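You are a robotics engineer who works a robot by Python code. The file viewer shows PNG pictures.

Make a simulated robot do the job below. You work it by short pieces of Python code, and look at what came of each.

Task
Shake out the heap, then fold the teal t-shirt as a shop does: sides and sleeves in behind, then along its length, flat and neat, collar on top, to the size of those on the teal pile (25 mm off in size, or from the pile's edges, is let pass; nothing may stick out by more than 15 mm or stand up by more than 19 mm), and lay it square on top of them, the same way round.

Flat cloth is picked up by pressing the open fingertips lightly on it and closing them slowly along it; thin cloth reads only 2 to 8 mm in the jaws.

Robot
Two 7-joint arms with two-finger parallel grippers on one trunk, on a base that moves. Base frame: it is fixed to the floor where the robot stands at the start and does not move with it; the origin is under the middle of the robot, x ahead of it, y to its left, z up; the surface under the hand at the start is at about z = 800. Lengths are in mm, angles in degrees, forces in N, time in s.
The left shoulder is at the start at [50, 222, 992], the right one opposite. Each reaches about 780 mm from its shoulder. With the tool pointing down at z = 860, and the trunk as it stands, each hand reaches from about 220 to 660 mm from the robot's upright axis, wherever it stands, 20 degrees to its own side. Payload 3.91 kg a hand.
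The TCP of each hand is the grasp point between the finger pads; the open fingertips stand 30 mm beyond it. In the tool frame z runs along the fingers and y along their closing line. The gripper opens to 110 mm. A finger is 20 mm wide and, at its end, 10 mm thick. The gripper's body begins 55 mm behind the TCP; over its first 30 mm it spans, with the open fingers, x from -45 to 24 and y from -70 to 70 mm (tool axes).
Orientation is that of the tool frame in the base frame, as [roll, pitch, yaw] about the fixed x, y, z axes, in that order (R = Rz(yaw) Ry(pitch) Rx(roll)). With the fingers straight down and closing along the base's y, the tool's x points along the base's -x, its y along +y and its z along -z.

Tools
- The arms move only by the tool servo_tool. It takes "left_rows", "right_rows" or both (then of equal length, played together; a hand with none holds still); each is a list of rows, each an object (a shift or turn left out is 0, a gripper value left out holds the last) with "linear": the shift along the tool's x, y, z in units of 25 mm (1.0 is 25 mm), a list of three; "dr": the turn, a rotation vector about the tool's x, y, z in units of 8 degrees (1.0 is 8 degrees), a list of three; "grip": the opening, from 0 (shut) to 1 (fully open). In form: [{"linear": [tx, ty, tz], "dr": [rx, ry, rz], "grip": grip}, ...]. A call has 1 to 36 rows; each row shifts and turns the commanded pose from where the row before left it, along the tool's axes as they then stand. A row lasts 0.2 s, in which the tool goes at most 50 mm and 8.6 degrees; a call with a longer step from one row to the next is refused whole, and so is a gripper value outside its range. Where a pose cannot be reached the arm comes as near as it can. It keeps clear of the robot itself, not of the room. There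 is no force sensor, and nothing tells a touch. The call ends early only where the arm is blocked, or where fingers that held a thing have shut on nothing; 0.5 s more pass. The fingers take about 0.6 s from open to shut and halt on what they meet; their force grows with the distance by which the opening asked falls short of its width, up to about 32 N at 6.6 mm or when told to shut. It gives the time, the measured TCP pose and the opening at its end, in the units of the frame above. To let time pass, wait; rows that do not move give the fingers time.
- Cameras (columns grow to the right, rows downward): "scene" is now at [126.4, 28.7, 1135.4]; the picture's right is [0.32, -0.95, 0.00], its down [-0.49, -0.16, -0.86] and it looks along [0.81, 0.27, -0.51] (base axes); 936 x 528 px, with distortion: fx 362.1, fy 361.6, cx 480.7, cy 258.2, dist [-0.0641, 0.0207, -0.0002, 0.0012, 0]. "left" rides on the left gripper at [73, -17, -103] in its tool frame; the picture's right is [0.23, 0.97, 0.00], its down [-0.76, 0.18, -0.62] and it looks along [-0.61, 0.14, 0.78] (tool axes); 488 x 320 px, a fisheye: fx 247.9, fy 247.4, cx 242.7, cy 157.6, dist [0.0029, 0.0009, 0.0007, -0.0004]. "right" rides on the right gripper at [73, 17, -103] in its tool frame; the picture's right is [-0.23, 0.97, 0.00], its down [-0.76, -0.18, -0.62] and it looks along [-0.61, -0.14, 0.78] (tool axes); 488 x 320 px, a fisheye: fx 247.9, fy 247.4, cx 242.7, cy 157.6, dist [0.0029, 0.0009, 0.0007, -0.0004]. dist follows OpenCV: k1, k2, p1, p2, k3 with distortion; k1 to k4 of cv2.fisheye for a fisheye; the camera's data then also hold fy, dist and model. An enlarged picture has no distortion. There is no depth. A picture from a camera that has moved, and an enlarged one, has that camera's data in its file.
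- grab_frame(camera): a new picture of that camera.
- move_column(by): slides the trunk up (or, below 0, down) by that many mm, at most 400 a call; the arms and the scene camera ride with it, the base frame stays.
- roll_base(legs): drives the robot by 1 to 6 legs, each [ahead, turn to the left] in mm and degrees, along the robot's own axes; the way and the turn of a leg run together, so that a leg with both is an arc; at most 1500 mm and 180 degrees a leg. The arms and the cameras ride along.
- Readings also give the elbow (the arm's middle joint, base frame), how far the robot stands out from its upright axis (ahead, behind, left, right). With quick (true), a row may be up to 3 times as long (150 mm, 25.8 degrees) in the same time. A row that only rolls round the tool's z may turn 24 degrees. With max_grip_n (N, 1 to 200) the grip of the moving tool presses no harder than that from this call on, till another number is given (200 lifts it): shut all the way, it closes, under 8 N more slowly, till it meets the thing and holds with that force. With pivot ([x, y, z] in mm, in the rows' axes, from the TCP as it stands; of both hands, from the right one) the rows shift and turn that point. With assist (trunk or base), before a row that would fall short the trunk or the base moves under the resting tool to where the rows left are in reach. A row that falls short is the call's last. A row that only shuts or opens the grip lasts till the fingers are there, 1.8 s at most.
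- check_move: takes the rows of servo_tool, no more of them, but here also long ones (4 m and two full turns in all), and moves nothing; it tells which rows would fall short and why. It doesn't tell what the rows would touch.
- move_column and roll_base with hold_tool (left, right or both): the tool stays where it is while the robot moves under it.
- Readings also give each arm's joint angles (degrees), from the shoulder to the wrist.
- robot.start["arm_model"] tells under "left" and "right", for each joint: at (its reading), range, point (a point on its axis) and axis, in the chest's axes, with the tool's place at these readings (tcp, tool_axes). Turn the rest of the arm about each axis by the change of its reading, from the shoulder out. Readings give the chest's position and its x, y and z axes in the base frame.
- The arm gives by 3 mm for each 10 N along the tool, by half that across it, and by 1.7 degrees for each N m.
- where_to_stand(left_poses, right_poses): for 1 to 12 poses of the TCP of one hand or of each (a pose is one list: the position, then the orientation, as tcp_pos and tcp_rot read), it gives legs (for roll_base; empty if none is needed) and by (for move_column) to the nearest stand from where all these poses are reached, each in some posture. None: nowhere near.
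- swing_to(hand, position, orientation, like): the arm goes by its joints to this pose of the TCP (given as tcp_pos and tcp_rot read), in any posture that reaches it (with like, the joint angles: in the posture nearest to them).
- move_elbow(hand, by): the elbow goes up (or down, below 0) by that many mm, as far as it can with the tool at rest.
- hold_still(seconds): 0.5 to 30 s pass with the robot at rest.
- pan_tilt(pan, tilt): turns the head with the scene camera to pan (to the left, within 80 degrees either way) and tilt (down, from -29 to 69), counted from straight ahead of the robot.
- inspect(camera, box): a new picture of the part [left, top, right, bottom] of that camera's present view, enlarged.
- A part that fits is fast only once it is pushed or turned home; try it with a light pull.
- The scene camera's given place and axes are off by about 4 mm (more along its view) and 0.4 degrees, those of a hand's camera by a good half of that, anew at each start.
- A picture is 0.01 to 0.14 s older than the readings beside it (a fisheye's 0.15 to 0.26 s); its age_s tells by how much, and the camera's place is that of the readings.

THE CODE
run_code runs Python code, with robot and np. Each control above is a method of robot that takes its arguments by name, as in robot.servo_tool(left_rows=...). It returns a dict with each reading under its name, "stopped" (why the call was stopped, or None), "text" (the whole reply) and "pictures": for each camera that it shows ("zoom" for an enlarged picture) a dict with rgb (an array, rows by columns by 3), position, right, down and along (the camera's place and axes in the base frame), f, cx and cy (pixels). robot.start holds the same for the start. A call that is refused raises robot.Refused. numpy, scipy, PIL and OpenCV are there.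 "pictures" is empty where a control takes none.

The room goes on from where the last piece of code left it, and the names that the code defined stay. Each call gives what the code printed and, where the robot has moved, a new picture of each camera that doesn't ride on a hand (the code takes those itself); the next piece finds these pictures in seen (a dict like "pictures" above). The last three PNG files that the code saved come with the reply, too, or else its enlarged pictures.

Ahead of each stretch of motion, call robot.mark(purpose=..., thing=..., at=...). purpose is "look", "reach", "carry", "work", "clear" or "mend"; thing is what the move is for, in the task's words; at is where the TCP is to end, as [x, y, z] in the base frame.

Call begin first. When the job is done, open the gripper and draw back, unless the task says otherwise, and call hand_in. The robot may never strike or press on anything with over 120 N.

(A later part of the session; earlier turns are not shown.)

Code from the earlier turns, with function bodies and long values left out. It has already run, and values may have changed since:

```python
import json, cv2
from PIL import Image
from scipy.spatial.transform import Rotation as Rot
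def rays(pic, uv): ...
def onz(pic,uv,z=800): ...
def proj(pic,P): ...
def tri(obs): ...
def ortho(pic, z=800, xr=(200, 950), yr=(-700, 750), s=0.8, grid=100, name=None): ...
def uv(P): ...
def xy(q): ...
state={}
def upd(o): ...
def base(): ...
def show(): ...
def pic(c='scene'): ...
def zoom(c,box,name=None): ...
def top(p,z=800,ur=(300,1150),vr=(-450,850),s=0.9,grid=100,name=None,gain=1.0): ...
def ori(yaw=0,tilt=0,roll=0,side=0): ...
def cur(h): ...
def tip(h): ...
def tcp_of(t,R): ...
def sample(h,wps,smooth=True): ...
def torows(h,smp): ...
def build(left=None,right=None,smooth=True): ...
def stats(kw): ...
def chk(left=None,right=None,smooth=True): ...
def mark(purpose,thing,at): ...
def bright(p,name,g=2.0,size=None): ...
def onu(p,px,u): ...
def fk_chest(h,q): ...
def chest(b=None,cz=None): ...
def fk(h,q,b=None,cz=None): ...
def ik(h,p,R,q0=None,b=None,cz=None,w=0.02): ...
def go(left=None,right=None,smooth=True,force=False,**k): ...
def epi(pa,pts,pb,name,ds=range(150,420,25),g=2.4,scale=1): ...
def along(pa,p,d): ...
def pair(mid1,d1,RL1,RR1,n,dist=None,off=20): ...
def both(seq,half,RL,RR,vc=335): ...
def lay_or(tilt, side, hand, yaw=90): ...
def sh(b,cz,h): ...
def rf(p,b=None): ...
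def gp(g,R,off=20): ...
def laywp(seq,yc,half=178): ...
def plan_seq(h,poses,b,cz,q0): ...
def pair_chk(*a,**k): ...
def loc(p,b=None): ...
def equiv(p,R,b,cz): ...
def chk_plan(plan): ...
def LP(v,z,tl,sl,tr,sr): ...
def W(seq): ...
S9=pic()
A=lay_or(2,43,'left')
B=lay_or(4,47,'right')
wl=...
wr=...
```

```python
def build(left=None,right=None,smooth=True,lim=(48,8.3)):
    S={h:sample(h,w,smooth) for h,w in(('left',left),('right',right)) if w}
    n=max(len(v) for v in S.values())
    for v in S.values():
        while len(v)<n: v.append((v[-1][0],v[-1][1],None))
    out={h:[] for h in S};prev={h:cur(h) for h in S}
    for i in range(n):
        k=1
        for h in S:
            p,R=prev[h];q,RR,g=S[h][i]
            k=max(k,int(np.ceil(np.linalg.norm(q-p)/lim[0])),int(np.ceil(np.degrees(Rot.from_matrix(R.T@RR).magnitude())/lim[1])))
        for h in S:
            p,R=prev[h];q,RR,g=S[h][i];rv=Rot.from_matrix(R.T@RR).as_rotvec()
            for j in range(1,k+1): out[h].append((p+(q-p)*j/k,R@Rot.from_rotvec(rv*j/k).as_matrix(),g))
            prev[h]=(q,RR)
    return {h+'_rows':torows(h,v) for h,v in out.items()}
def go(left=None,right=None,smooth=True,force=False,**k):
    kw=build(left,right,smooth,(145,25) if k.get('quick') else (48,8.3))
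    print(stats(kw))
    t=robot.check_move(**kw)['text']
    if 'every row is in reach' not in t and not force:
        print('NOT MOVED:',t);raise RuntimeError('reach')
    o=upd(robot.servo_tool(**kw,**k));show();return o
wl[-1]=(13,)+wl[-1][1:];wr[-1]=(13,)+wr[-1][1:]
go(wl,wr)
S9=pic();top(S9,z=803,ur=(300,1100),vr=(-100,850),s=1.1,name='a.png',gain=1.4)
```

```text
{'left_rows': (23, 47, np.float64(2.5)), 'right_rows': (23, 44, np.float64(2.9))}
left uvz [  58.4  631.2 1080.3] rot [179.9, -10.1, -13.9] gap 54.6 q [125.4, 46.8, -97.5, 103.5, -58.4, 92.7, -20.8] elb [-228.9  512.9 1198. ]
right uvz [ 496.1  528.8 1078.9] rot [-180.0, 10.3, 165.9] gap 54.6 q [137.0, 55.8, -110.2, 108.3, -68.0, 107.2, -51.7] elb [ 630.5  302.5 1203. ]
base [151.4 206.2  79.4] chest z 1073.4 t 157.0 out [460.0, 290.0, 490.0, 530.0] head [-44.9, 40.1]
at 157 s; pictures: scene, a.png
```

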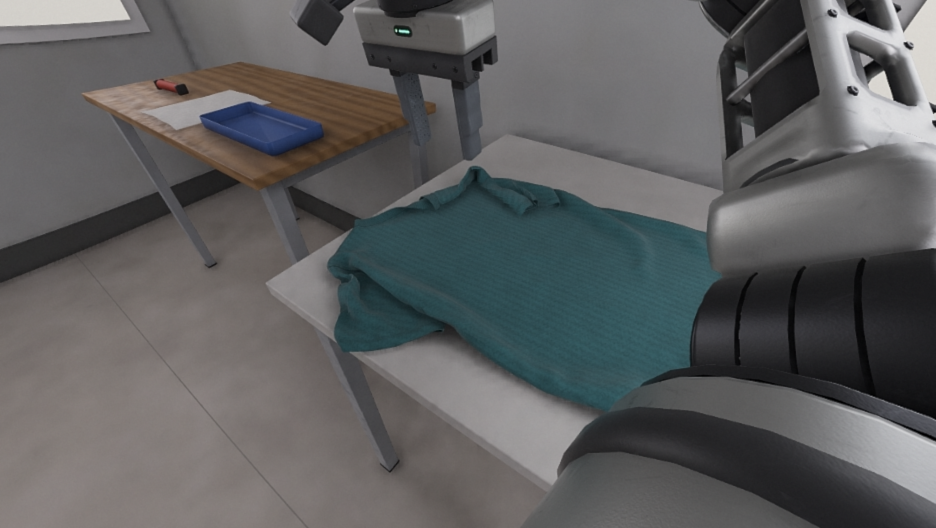

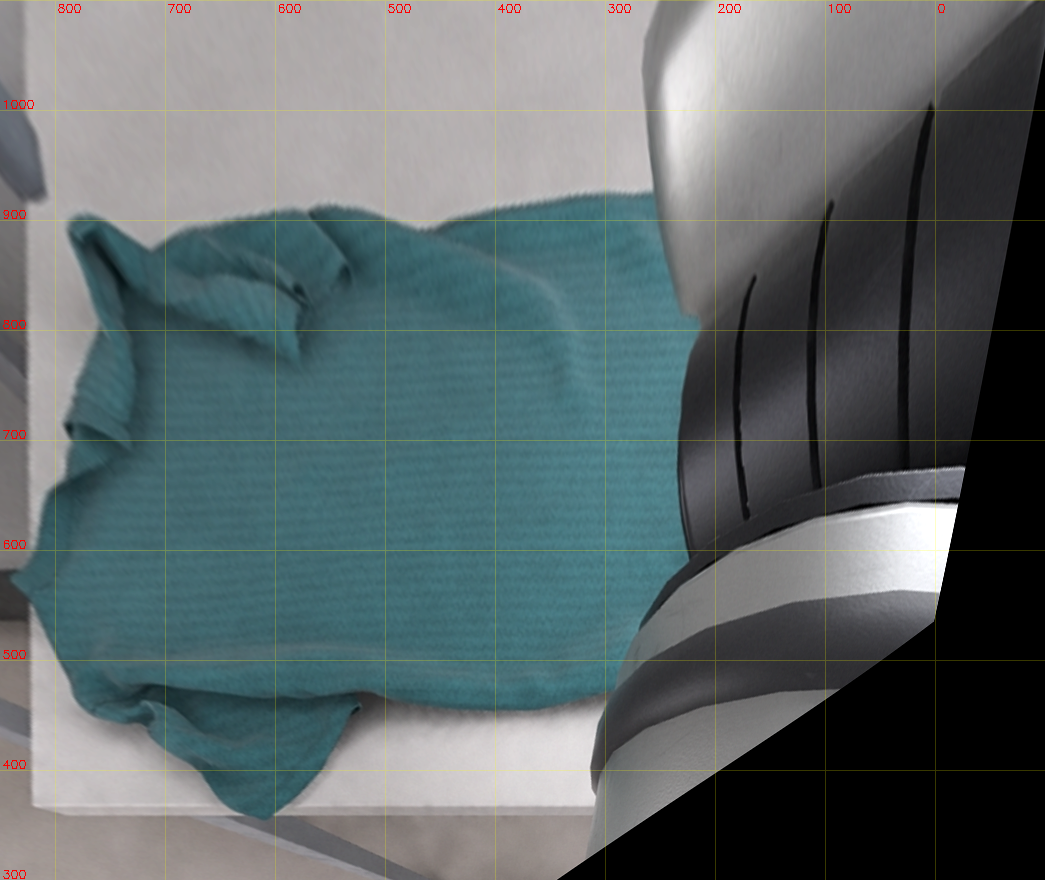

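```python
mark('reach','the sleeves of the teal t-shirt',[550,600,1240])
upd(robot.roll_base(legs=[[0,10.5],[235,0],[0,-90]]))
upd(robot.move_column(by=160))
upd(robot.pan_tilt(pan=0,tilt=52));show()
S10=pic();top(S10,z=803,ur=(300,1100),vr=(-100,880),s=1.1,name='a.png',gain=1.4)
```

```text
left uvz [ 548.6  603.6 1239.7] rot [179.8, -10.0, -94.1] gap 54.6 q [124.9, 46.7, -97.3, 103.3, -58.6, 92.9, -20.8] elb [ 383.8  866.6 1357. ]
right uvz [ 521.7  155.  1238.4] rot [179.9, 10.2, 85.7] gap 54.6 q [136.7, 55.9, -110.0, 108.4, -68.2, 107.1, -51.6] elb [ 321.6  -16.7 1362. ]
base [148.6 444.8  -0.6] chest z 1234.2 t 167.5 out [460.0, 290.0, 490.0, 530.0] head [-0.1, 51.9]
at 168 s; pictures: scene, a.png
```

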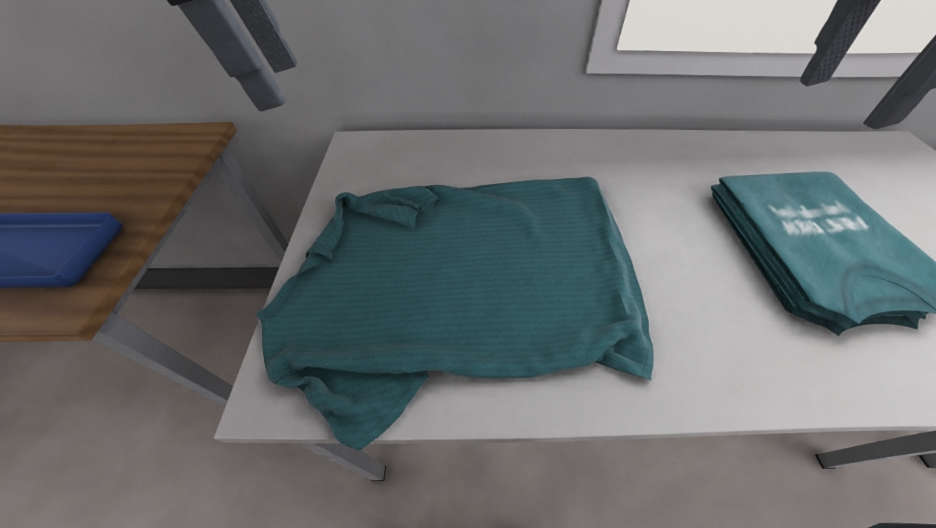

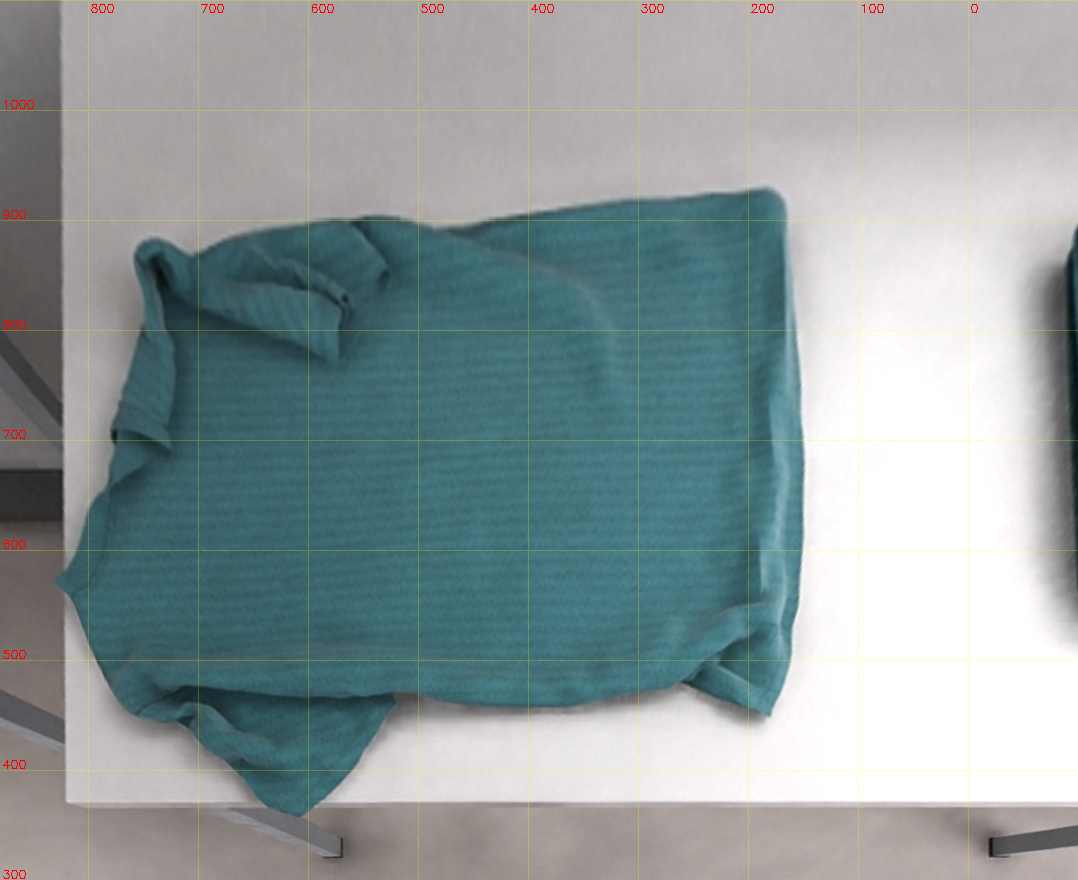

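```python
za=zoom('scene',[270,160,490,290]);bright(za,'a.png',1.9)
zb=zoom('scene',[240,290,500,460]);bright(zb,'b.png',1.9)
zc=zoom('scene',[500,165,720,395]);bright(zc,'c.png',1.9)
```

```text
at 168 s; pictures: a.png, b.png, c.png
```

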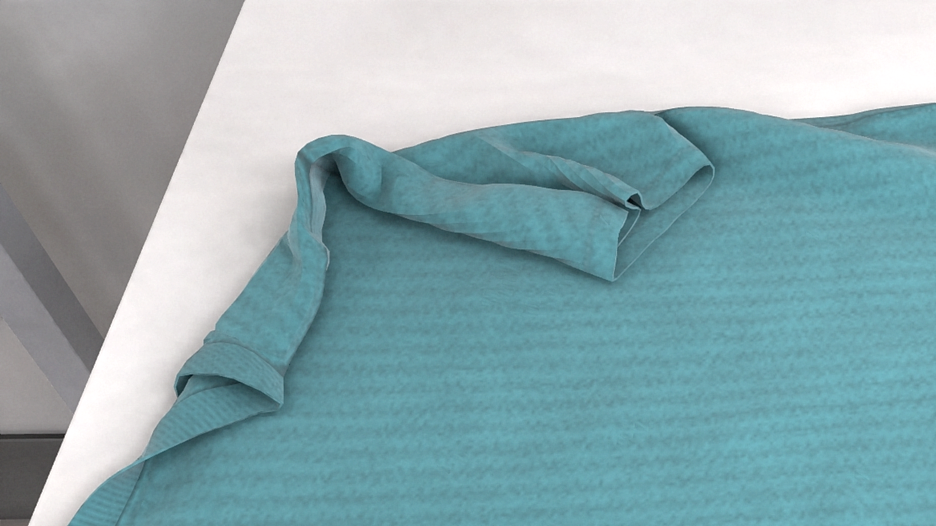

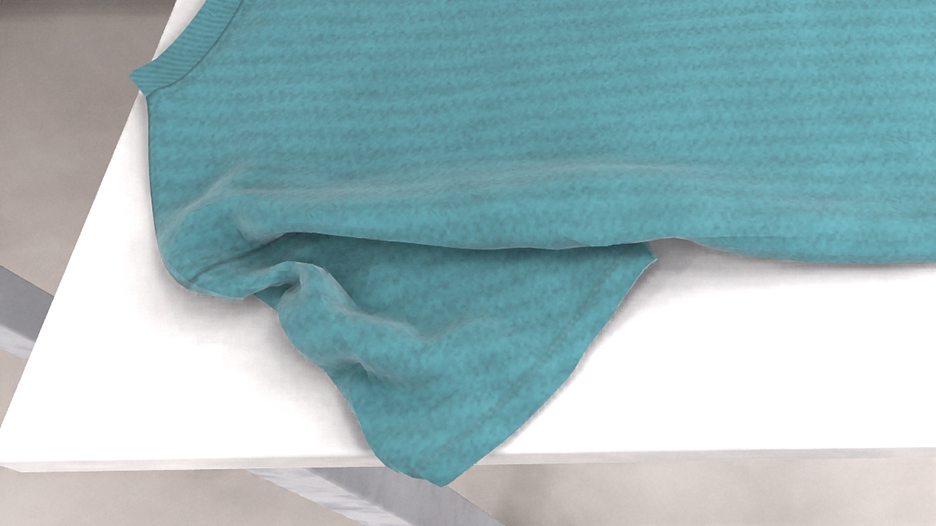

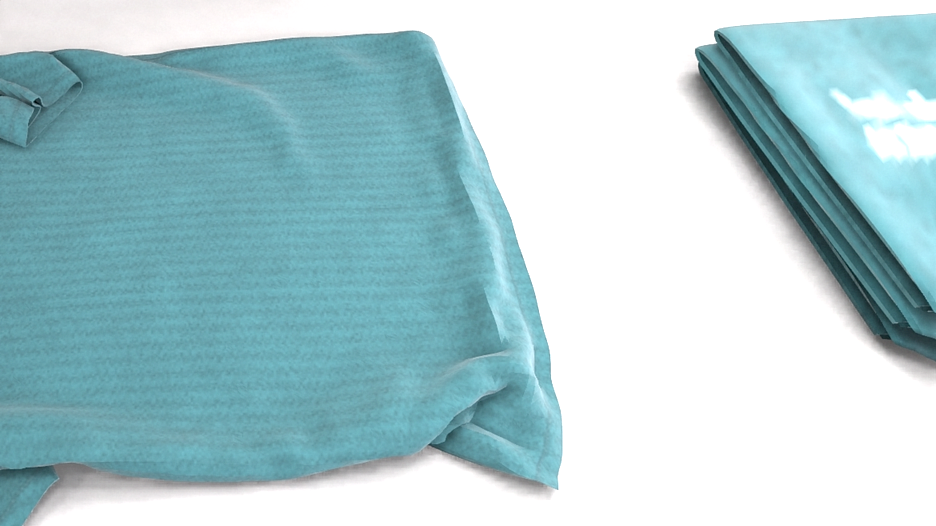

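```python
R10=pic('right');L10=pic('left')
bright(R10,'a.png',1.3,(976,640));bright(L10,'b.png',1.3,(976,640))
zc=zoom('scene',[560,290,700,395]);bright(zc,'c.png',1.9)
```

```text
at 168 s; pictures: a.png, b.png, c.png
```

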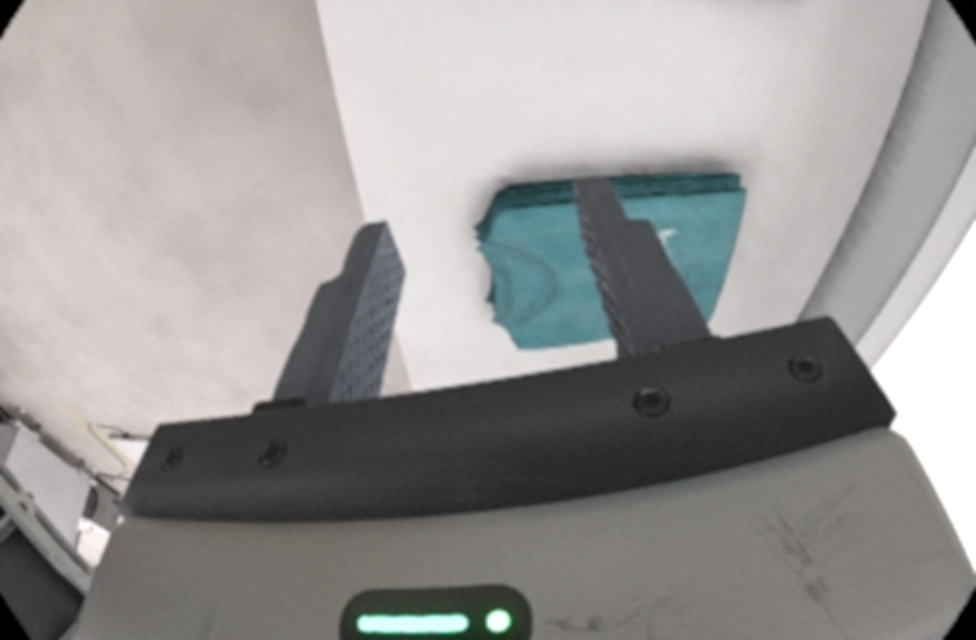

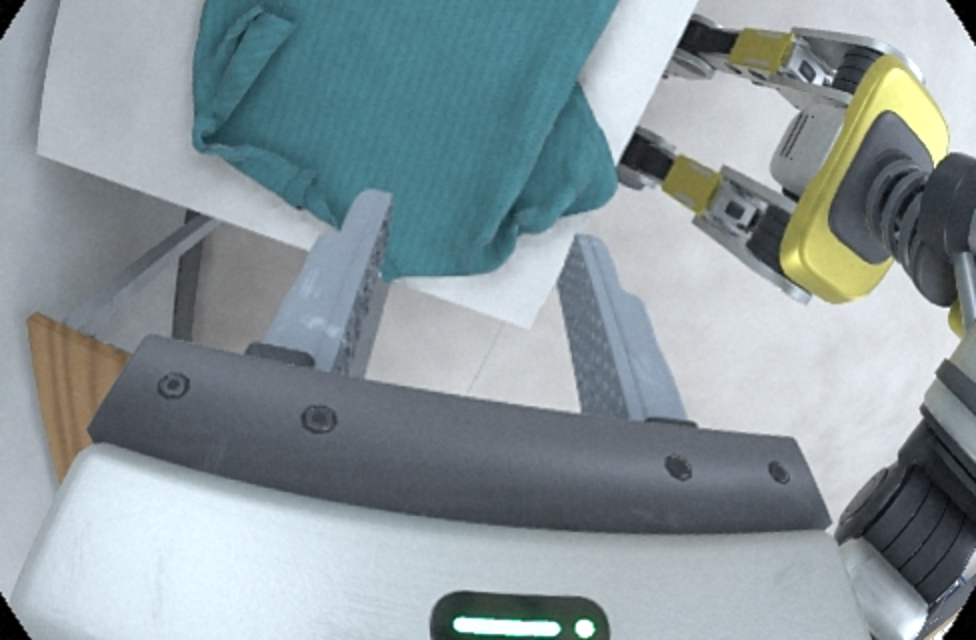

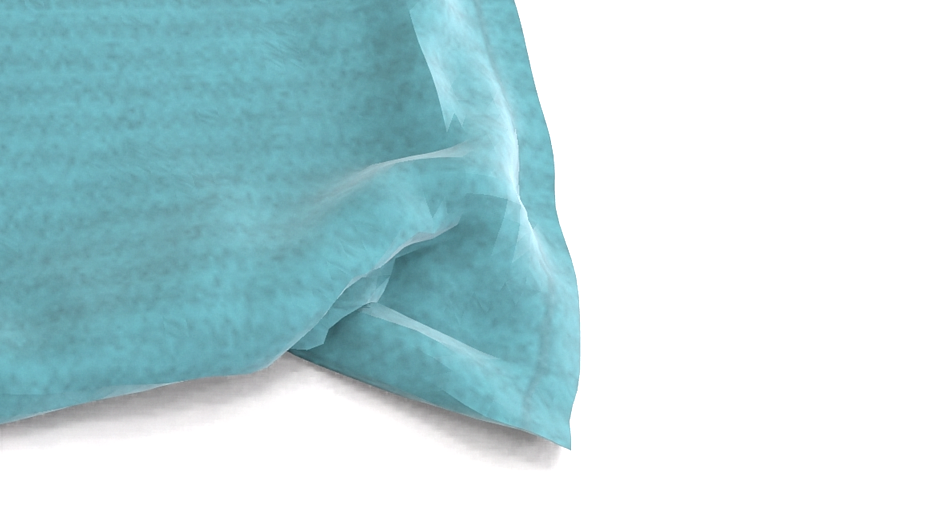

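```python
def P2(p,px,z=801): return uv(onz(p,px,z))
print('hem corner',P2(zc,[[570,448],[375,392],[290,352],[580,300]]))
print('sleeve',P2(zb,[[443,485],[385,465],[655,258],[185,282],[133,77],[150,95]]))
print('edge',P2(zb,[[20,463],[800,449]],798))
RLs=ori(3,0,90);RRh=ori(-20,0,-90)
gL=np.array([404,614,0.]);gR=np.array([473,191,0.])
mark('reach','the near sleeve and hem corner',gL+[0,0,830])
go([(11,gL+[0,0,885],RLs,.42)],[(11,gR+[0,0,885],RRh,.42)])
La=pic('left');Ra=pic('right')
def mk(p,pts,name,g=1.5,sc=2):
    im=np.ascontiguousarray((255*np.clip((p['rgb']/255.)*g,0,1)**0.85).astype(np.uint8))
    if sc!=1: im=cv2.resize(im,None,fx=sc,fy=sc,interpolation=cv2.INTER_CUBIC)
    for q in proj(p,xy(np.array(pts,float).reshape(-1,3)))*sc: cv2.circle(im,(int(q[0]),int(q[1])),3,(255,0,0),-1)
    Image.fromarray(im).save(name)
def foot(g,R,gap,z=801):
    X=uv(R[:,0]);Y=uv(R[:,1]);X[2]=0;Y[2]=0;X/=np.linalg.norm(X);Y/=np.linalg.norm(Y);c=np.array([g[0],g[1],z])
    return [c+sx*10*X+sy*(gap/2+t)*Y for sx in(-1,1) for sy in(-1,1) for t in(0,10)]
mk(La,foot(gL,RLs,46),'a.png');mk(Ra,foot(gR,RRh,46),'b.png')
```

```text
hem corner [[448.1 178.5 801. ]
 [466.7 235.  801. ]
 [480.2 259.3 801. ]
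 [496.6 160.1 801. ]]
sleeve [[357.3 607.9 801. ]
 [365.9 636.3 801. ]
 [460.6 519.1 801. ]
 [451.5 757.7 801. ]
 [570.4 828.7 801. ]
 [558.6 814.6 801. ]]
edge [[369.6 806.9 798. ]
 [370.6 444.9 798. ]]
{'left_rows': (11, 35, np.float64(1.1)), 'right_rows': (11, 33, np.float64(2.9))}
left uvz [403.5 613.7 885.3] rot [179.7, 0.1, -101.0] gap 46.6 q [86.6, 47.0, -127.4, 134.6, -121.7, 64.7, 9.4] elb [ 416.   869.5 1208. ]
right uvz [472.7 190.8 885. ] rot [-179.9, 0.2, 56.4] gap 46.6 q [89.5, 59.6, -124.2, 121.4, -110.0, 61.3, -4.1] elb [ 356.8  -29.6 1220. ]
base [148.6 444.8  -0.6] chest z 1233.0 t 170.3 out [390.0, 290.0, 500.0, 540.0] head [-0.1, 51.9]
at 170 s; pictures: scene, a.png, b.png
```

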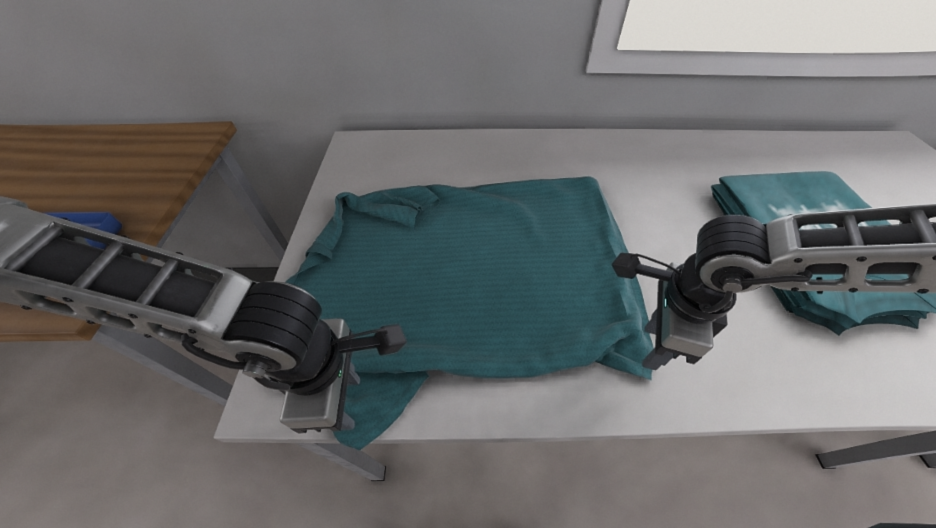

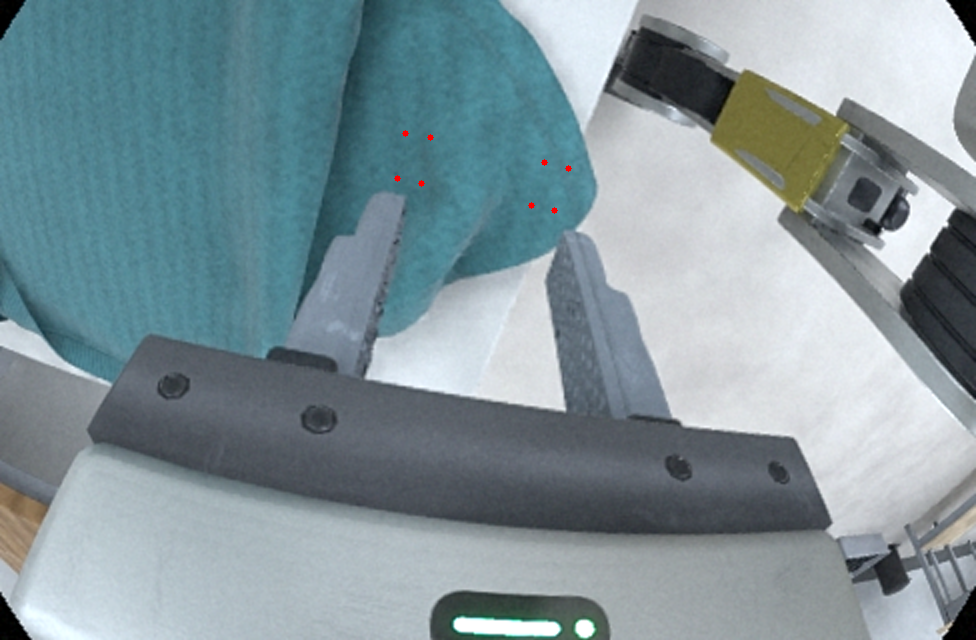

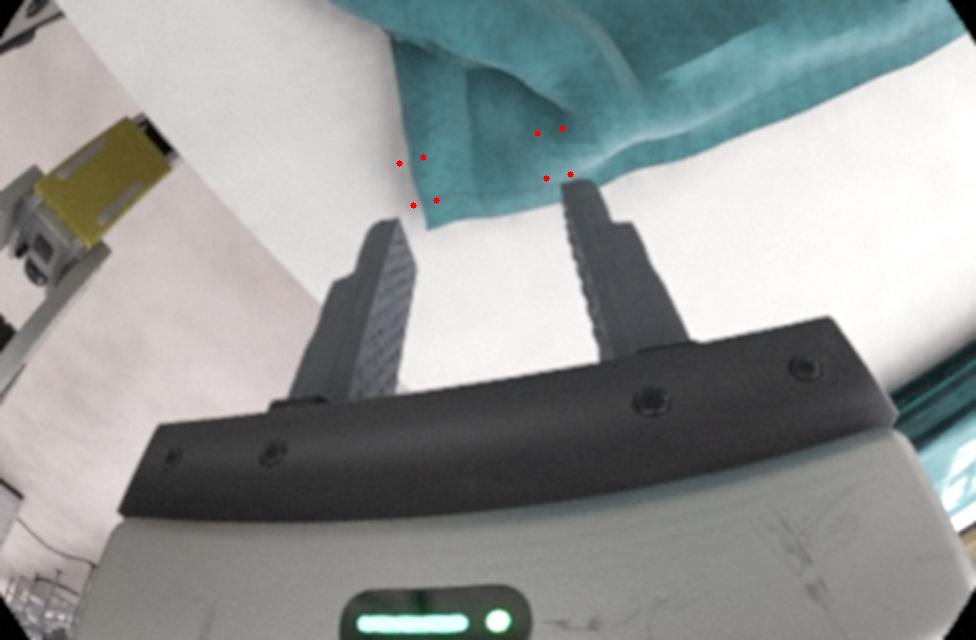

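```python
X,e=tri([(zc,[570,448]),(Ra,[428/2,230/2])]);print(uv(X),e)
print('edge by left cam',P2(La,[[610/2,70/2],[500/2,340/2]],798),'by right',P2(Ra,[[100/2,55/2],[300/2,285/2]],798))
gR=np.array([463,193,0.]);gL=np.array([405,616,0.])
go([(4,gL+[0,0,836],RLs,.42),(2,gL+[0,0,829],RLs)],[(4,gR+[0,0,836],RRh,.46),(2,gR+[0,0,829],RRh)])
```

```text
[442.9 186.1 816.5] [0.1, 0.1]
edge by left cam [[369.7 559.2 798. ]
 [370.3 699.8 798. ]] by right [[367.2 341.2 798. ]
 [364.3 190.4 798. ]]
{'left_rows': (6, 17, np.float64(0.1)), 'right_rows': (6, 17, np.float64(0.1))}
left uvz [405.3 616.2 832.6] rot [-179.9, 0.0, -101.1] gap 46.6 q [75.0, 46.1, -125.0, 126.6, -129.6, 62.6, 7.6] elb [ 410.7  866.1 1166. ]
right uvz [463.8 193.8 832.4] rot [179.8, 0.1, 55.9] gap 50.5 q [79.1, 56.4, -123.1, 116.2, -118.0, 56.5, -0.3] elb [ 365.5  -19.1 1189. ]
base [148.6 444.9  -0.6] chest z 1233.9 t 171.7 out [380.0, 290.0, 500.0, 530.0] head [-0.1, 51.9]
at 172 s; pictures: scene
```

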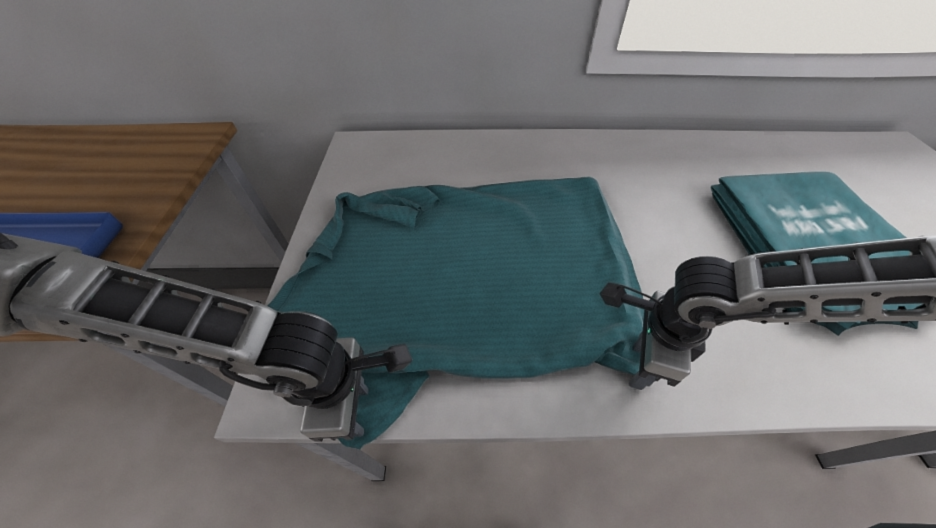

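```python
go([(7,None,None,(.42,0)),(1,None,None,0)],[(7,None,None,(.46,0)),(1,None,None,0)])
La=pic('left');Ra=pic('right');bright(La,'a.png',1.5,(976,640));bright(Ra,'b.png',1.5,(976,640))
```

```text
{'left_rows': (8, 0, np.float64(0.0)), 'right_rows': (8, 0, np.float64(0.0))}
left uvz [404.9 615.1 832.6] rot [180.0, -0.4, -101.1] gap 2.6 q [74.8, 46.3, -124.8, 126.7, -129.6, 62.4, 7.4] elb [ 409.5  866.8 1166. ]
right uvz [464.4 193.6 832.4] rot [179.5, -0.5, 55.8] gap 7.0 q [78.9, 56.8, -122.9, 116.4, -118.5, 56.1, -0.2] elb [ 362.8  -20.8 1189. ]
base [148.6 444.8  -0.6] chest z 1233.4 t 184.1 out [380.0, 290.0, 500.0, 530.0] head [-0.1, 51.9]
at 184 s; pictures: scene, a.png, b.png
```

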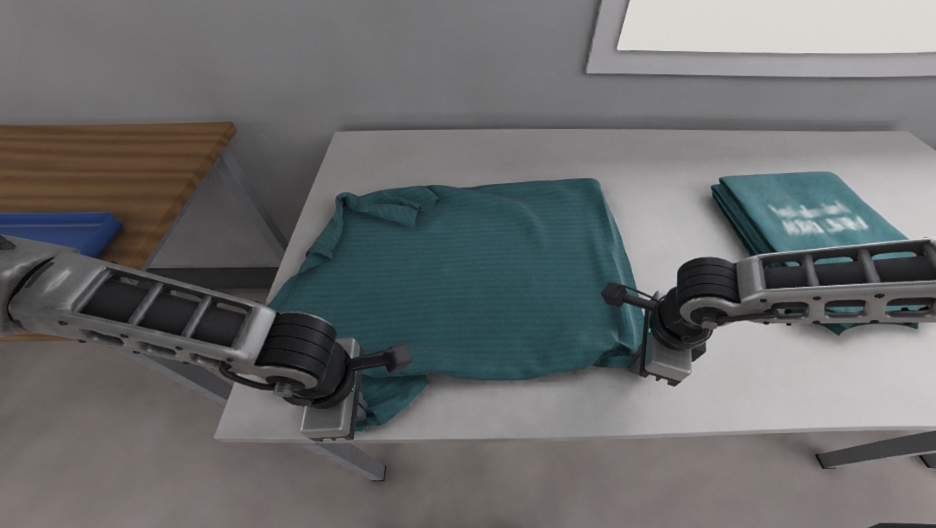

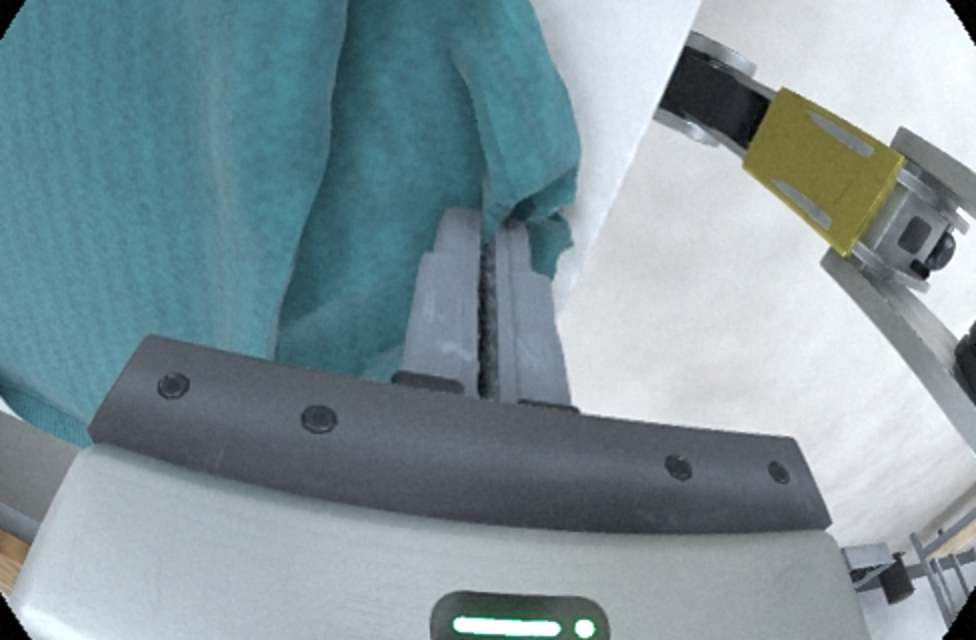

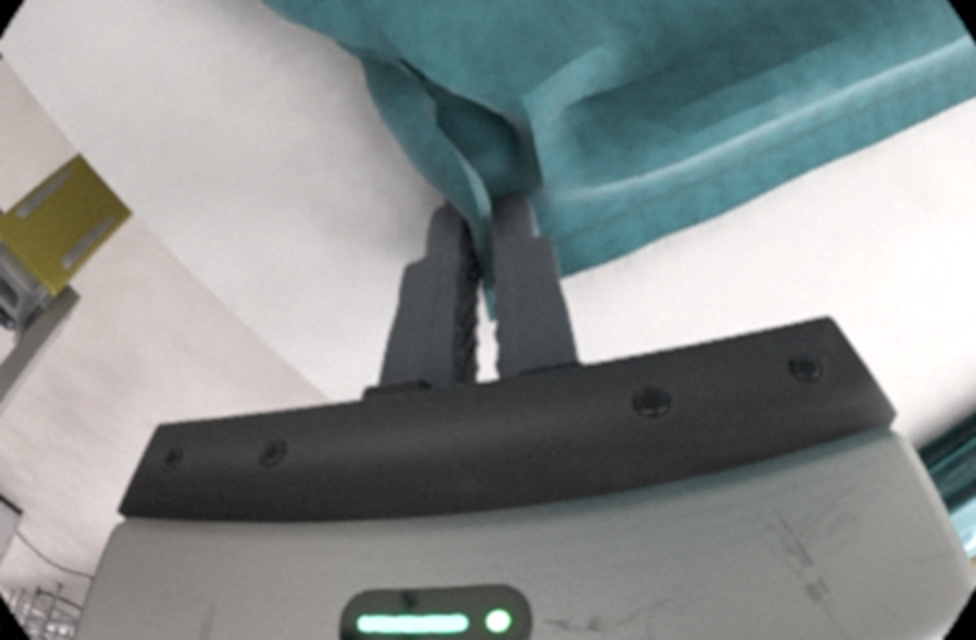

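```python
RRh=ori(-5,0,-90)
mark('work','pull the near side flat',[345,635,915])
go([(3,[395,618,865],RLs),(6,[345,635,915],RLs)],[(3,[455,190,855],ori(-15,0,-90)),(6,[412,165,885],RRh)])
S11=pic();zc=zoom('scene',[230,280,720,470]);bright(zc,'a.png',1.7)
La=pic('left');Ra=pic('right');bright(La,'b.png',1.5,(976,640));bright(Ra,'c.png',1.5,(976,640))
```

```text
{'left_rows': (9, 14, np.float64(0.1)), 'right_rows': (9, 12, np.float64(1.7))}
NOT MOVED: left hand would fall short: row 8, 9 (row 8: joint 4 at its end (1 is at the shoulder); short by 8.0 mm and 0.0 degrees; the last pose is in reach with the trunk moved by -300.0 mm; with assist the robot looks for a place from which the rows are in reach)
Traceback (most recent call last):
  File "code56", line 4, in <module>
    go([(3,[395,618,865],RLs),(6,[345,635,915],RLs)],[(3,[455,190,855],ori(-15,0,-90)),(6,[412,165,885],RRh)])
    ~~^^^^^^^^^^^^^^^^^^^^^^^^^^^^^^^^^^^^^^^^^^^^^^^^^^^^^^^^^^^^^^^^^^^^^^^^^^^^^^^^^^^^^^^^^^^^^^^^^^^^^^^^
  File "code49", line 23, in go
    print('NOT MOVED:',t);raise RuntimeError('reach')
                          ^^^^^^^^^^^^^^^^^^^^^^^^^^^
RuntimeError: reach
at 184 s; pictures: scene
```

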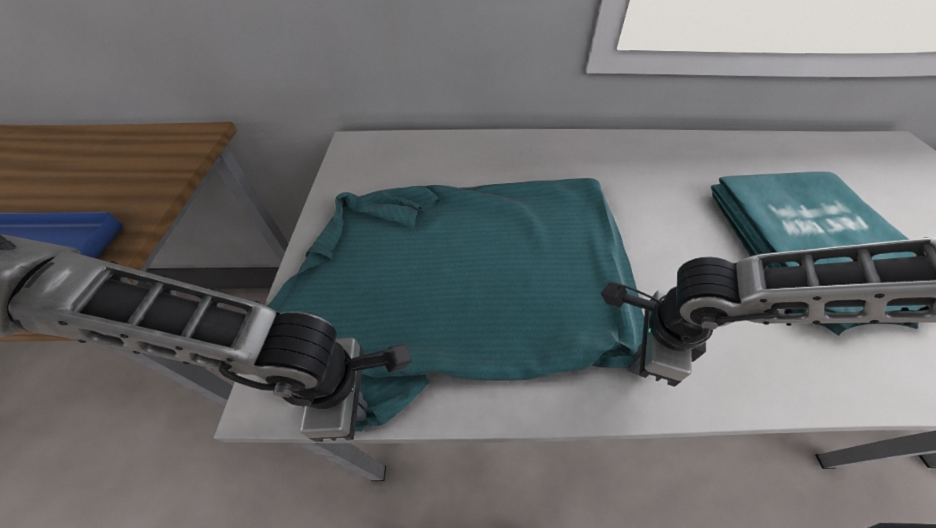

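```python
go([(6,[398,632,905],RLs)],[(6,[466,170,880],RRh)])
upd(robot.roll_base(legs=[[-65,0]]));show()
S11=pic();zc=zoom('scene',[230,260,720,450]);bright(zc,'a.png',1.7)
La=pic('left');Ra=pic('right');bright(La,'b.png',1.5,(976,640));bright(Ra,'c.png',1.5,(976,640))
```

```text
{'left_rows': (6, 12, np.float64(0.1)), 'right_rows': (6, 9, np.float64(2.5))}
left uvz [397.4 632.7 902. ] rot [-179.8, 0.3, -100.9] gap 2.6 q [84.9, 54.7, -123.4, 138.5, -122.0, 68.9, 4.7] elb [ 387.7  896.4 1207. ]
right uvz [465.6 169.7 876.9] rot [-179.7, 0.2, 70.7] gap 3.2 q [87.0, 63.9, -123.4, 121.0, -111.5, 60.7, -22.2] elb [ 336.9  -40.7 1216. ]
base [148.6 444.8  -0.6] chest z 1234.3 t 185.7 out [380.0, 290.0, 520.0, 550.0] head [-0.1, 51.9]
left uvz [334.  633.4 901.5] rot [-179.8, 0.3, -100.9] gap 2.6 q [84.8, 54.6, -123.4, 138.3, -121.9, 68.8, 4.7] elb [ 323.6  897.  1207. ]
right uvz [400.9 170.4 876.8] rot [-179.4, 0.2, 71.0] gap 3.2 q [86.9, 63.8, -123.4, 120.9, -111.3, 60.8, -22.6] elb [ 273.6  -39.  1215. ]
base [ 84.1 448.1  -0.7] chest z 1234.3 t 187.0 out [380.0, 290.0, 520.0, 550.0] head [-0.1, 51.9]
at 187 s; pictures: scene, a.png, b.png, c.png
```

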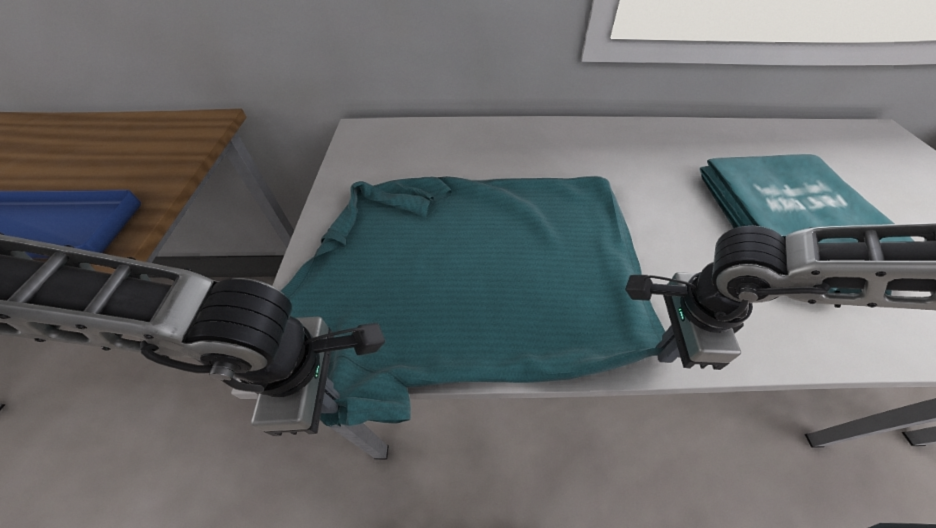

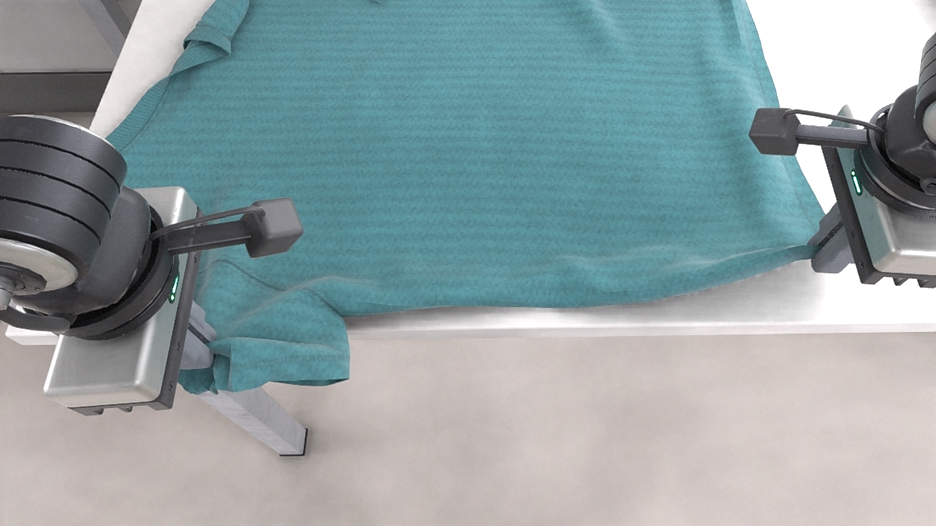

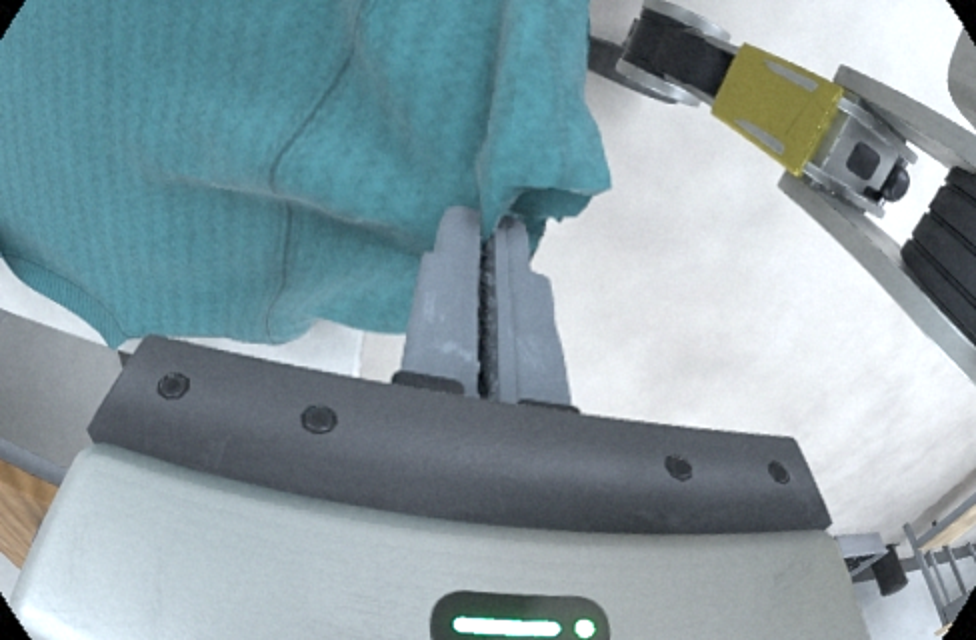

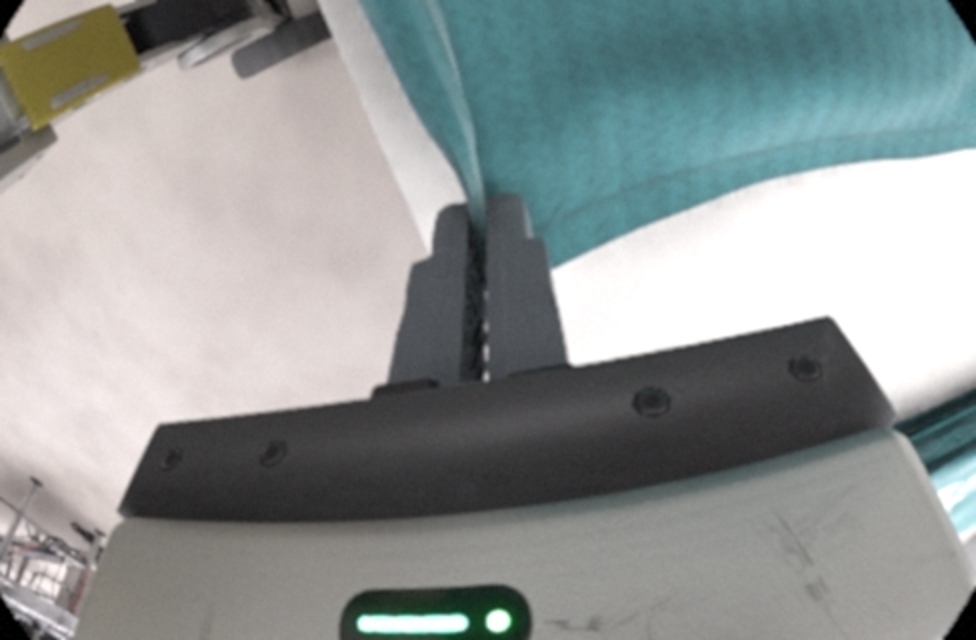

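```python
CMD={}
def meas(h): return uv(state[h+'_tcp_pos']),Rot.from_euler('xyz',state[h+'_tcp_rot'],degrees=True).as_matrix()
def cur(h): return CMD.get(h) or meas(h)
def go(left=None,right=None,smooth=True,force=False,**k):
    kw=build(left,right,smooth,(145,25) if k.get('quick') else (48,8.3))
    t=robot.check_move(**kw)['text']
    if 'every row is in reach' not in t and not force:
        print('NOT MOVED:',t);raise RuntimeError('reach')
    end={h:sample(h,w,smooth)[-1][:2] for h,w in(('left',left),('right',right)) if w}
    o=upd(robot.servo_tool(**kw,**k))
    for h,(p,R) in end.items():
        d=meas(h)[0]-p
        if o.get('stopped') or np.linalg.norm(d)>15 or np.linalg.norm(d)<1.2: CMD.pop(h,None)
        else: CMD[h]=(p,R)
        print(h,'meas-cmd',d)
    show();return o
def roll(legs,**k):
    CMD.clear();o=upd(robot.roll_base(legs=legs,**k));show();return o
def column(by,**k):
    CMD.clear();o=upd(robot.move_column(by=by,**k));show();return o
top(S11,z=804,ur=(250,1000),vr=(50,880),s=1.3,name='a.png',gain=1.4)
za=zoom('scene',[270,150,490,300]);bright(za,'b.png',1.9)
zc=zoom('scene',[480,160,700,380]);bright(zc,'c.png',1.9)
```

```text
at 187 s; pictures: a.png, b.png, c.png
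```

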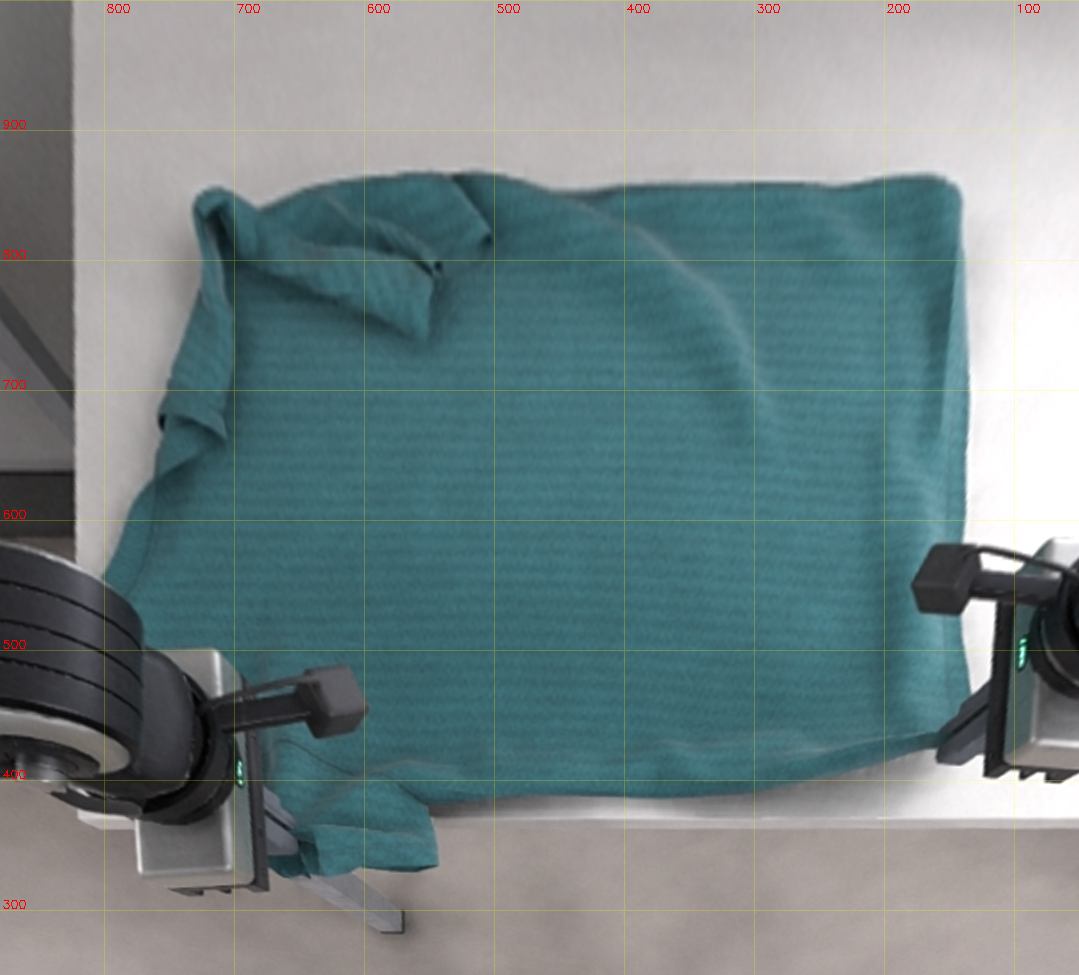

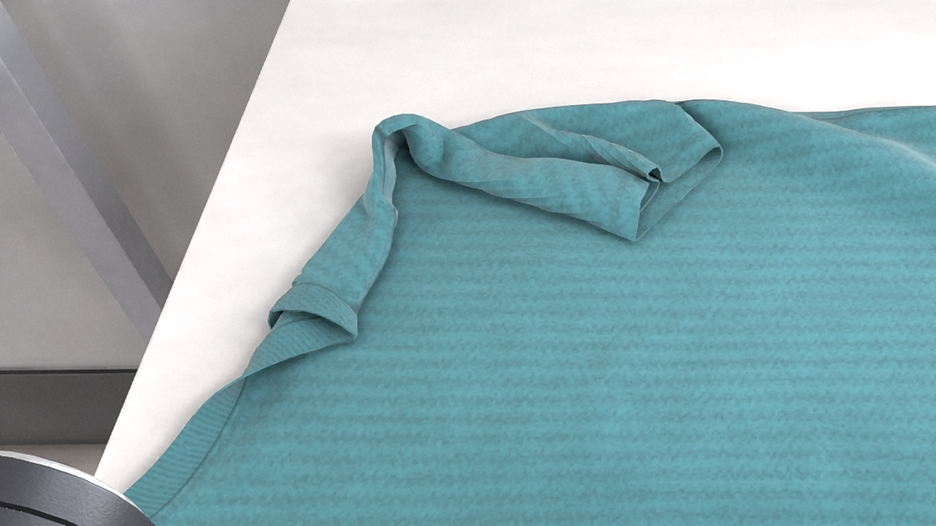

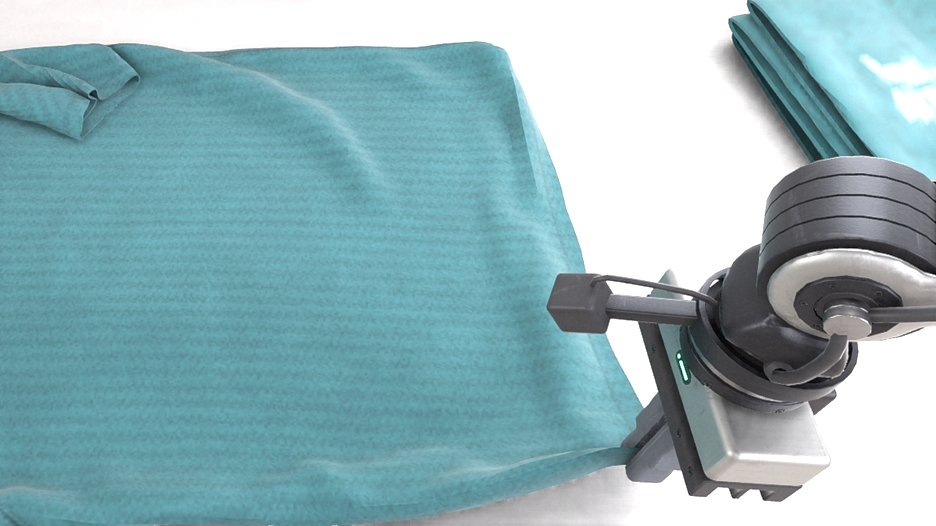

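```python
print('neck',P2(La,[[118/2,345/2],[130/2,337/2],[270/2,340/2],[5/2,255/2]],805))
print('scene neck',P2(za,[[120,495],[243,378],[356,337]],806))
def tp(t,R): return tcp_of(t,R)
A1=ori(0,-5,90);B1=ori(0,-5,-90)
A2=ori(0,-15,90);B2=ori(0,-15,-90)
wl=[(5,tp([385,645,965],A1),A1),(5,tp([470,650,1010],A2),A2)]
wr=[(5,tp([430,163,885],B1),B1),(5,tp([475,160,902],B2),B2)]
mark('work','fold the near side and sleeve in',wl[-1][1])
go(wl,wr)
S12=pic();zc=zoom('scene',[230,200,720,420]);bright(zc,'a.png',1.7)
La=pic('left');Ra=pic('right');bright(La,'b.png',1.5,(976,640));bright(Ra,'c.png',1.5,(976,640))
```

```text
neck [[541.9 808.5 805. ]
 [528.5 796.6 805. ]
 [424.5 766.  805. ]
 [637.2 755.1 805. ]]
scene neck [[551.6 801.4 806. ]
 [627.9 758.9 806. ]
 [656.9 702.6 806. ]]
left meas-cmd [ 0.  -0.2 -0.1]
right meas-cmd [ 0.1  0.3 -0.2]
left uvz [ 477.8  649.8 1038.9] rot [165.2, -0.1, -104.1] gap 2.6 q [102.3, 47.9, -108.2, 104.3, -72.0, 87.8, -36.2] elb [ 348.3  872.2 1274. ]
right uvz [482.9 160.3 930.8] rot [-164.9, 0.0, 75.9] gap 3.2 q [92.5, 51.7, -116.5, 95.3, -80.3, 76.8, -50.5] elb [ 326.5   -3.1 1234. ]
base [ 83.8 448.2  -0.7] chest z 1234.9 t 189.8 out [510.0, 290.0, 500.0, 520.0] head [-0.1, 51.9]
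at 191 s; pictures: scene, a.png, b.png, c.png
```

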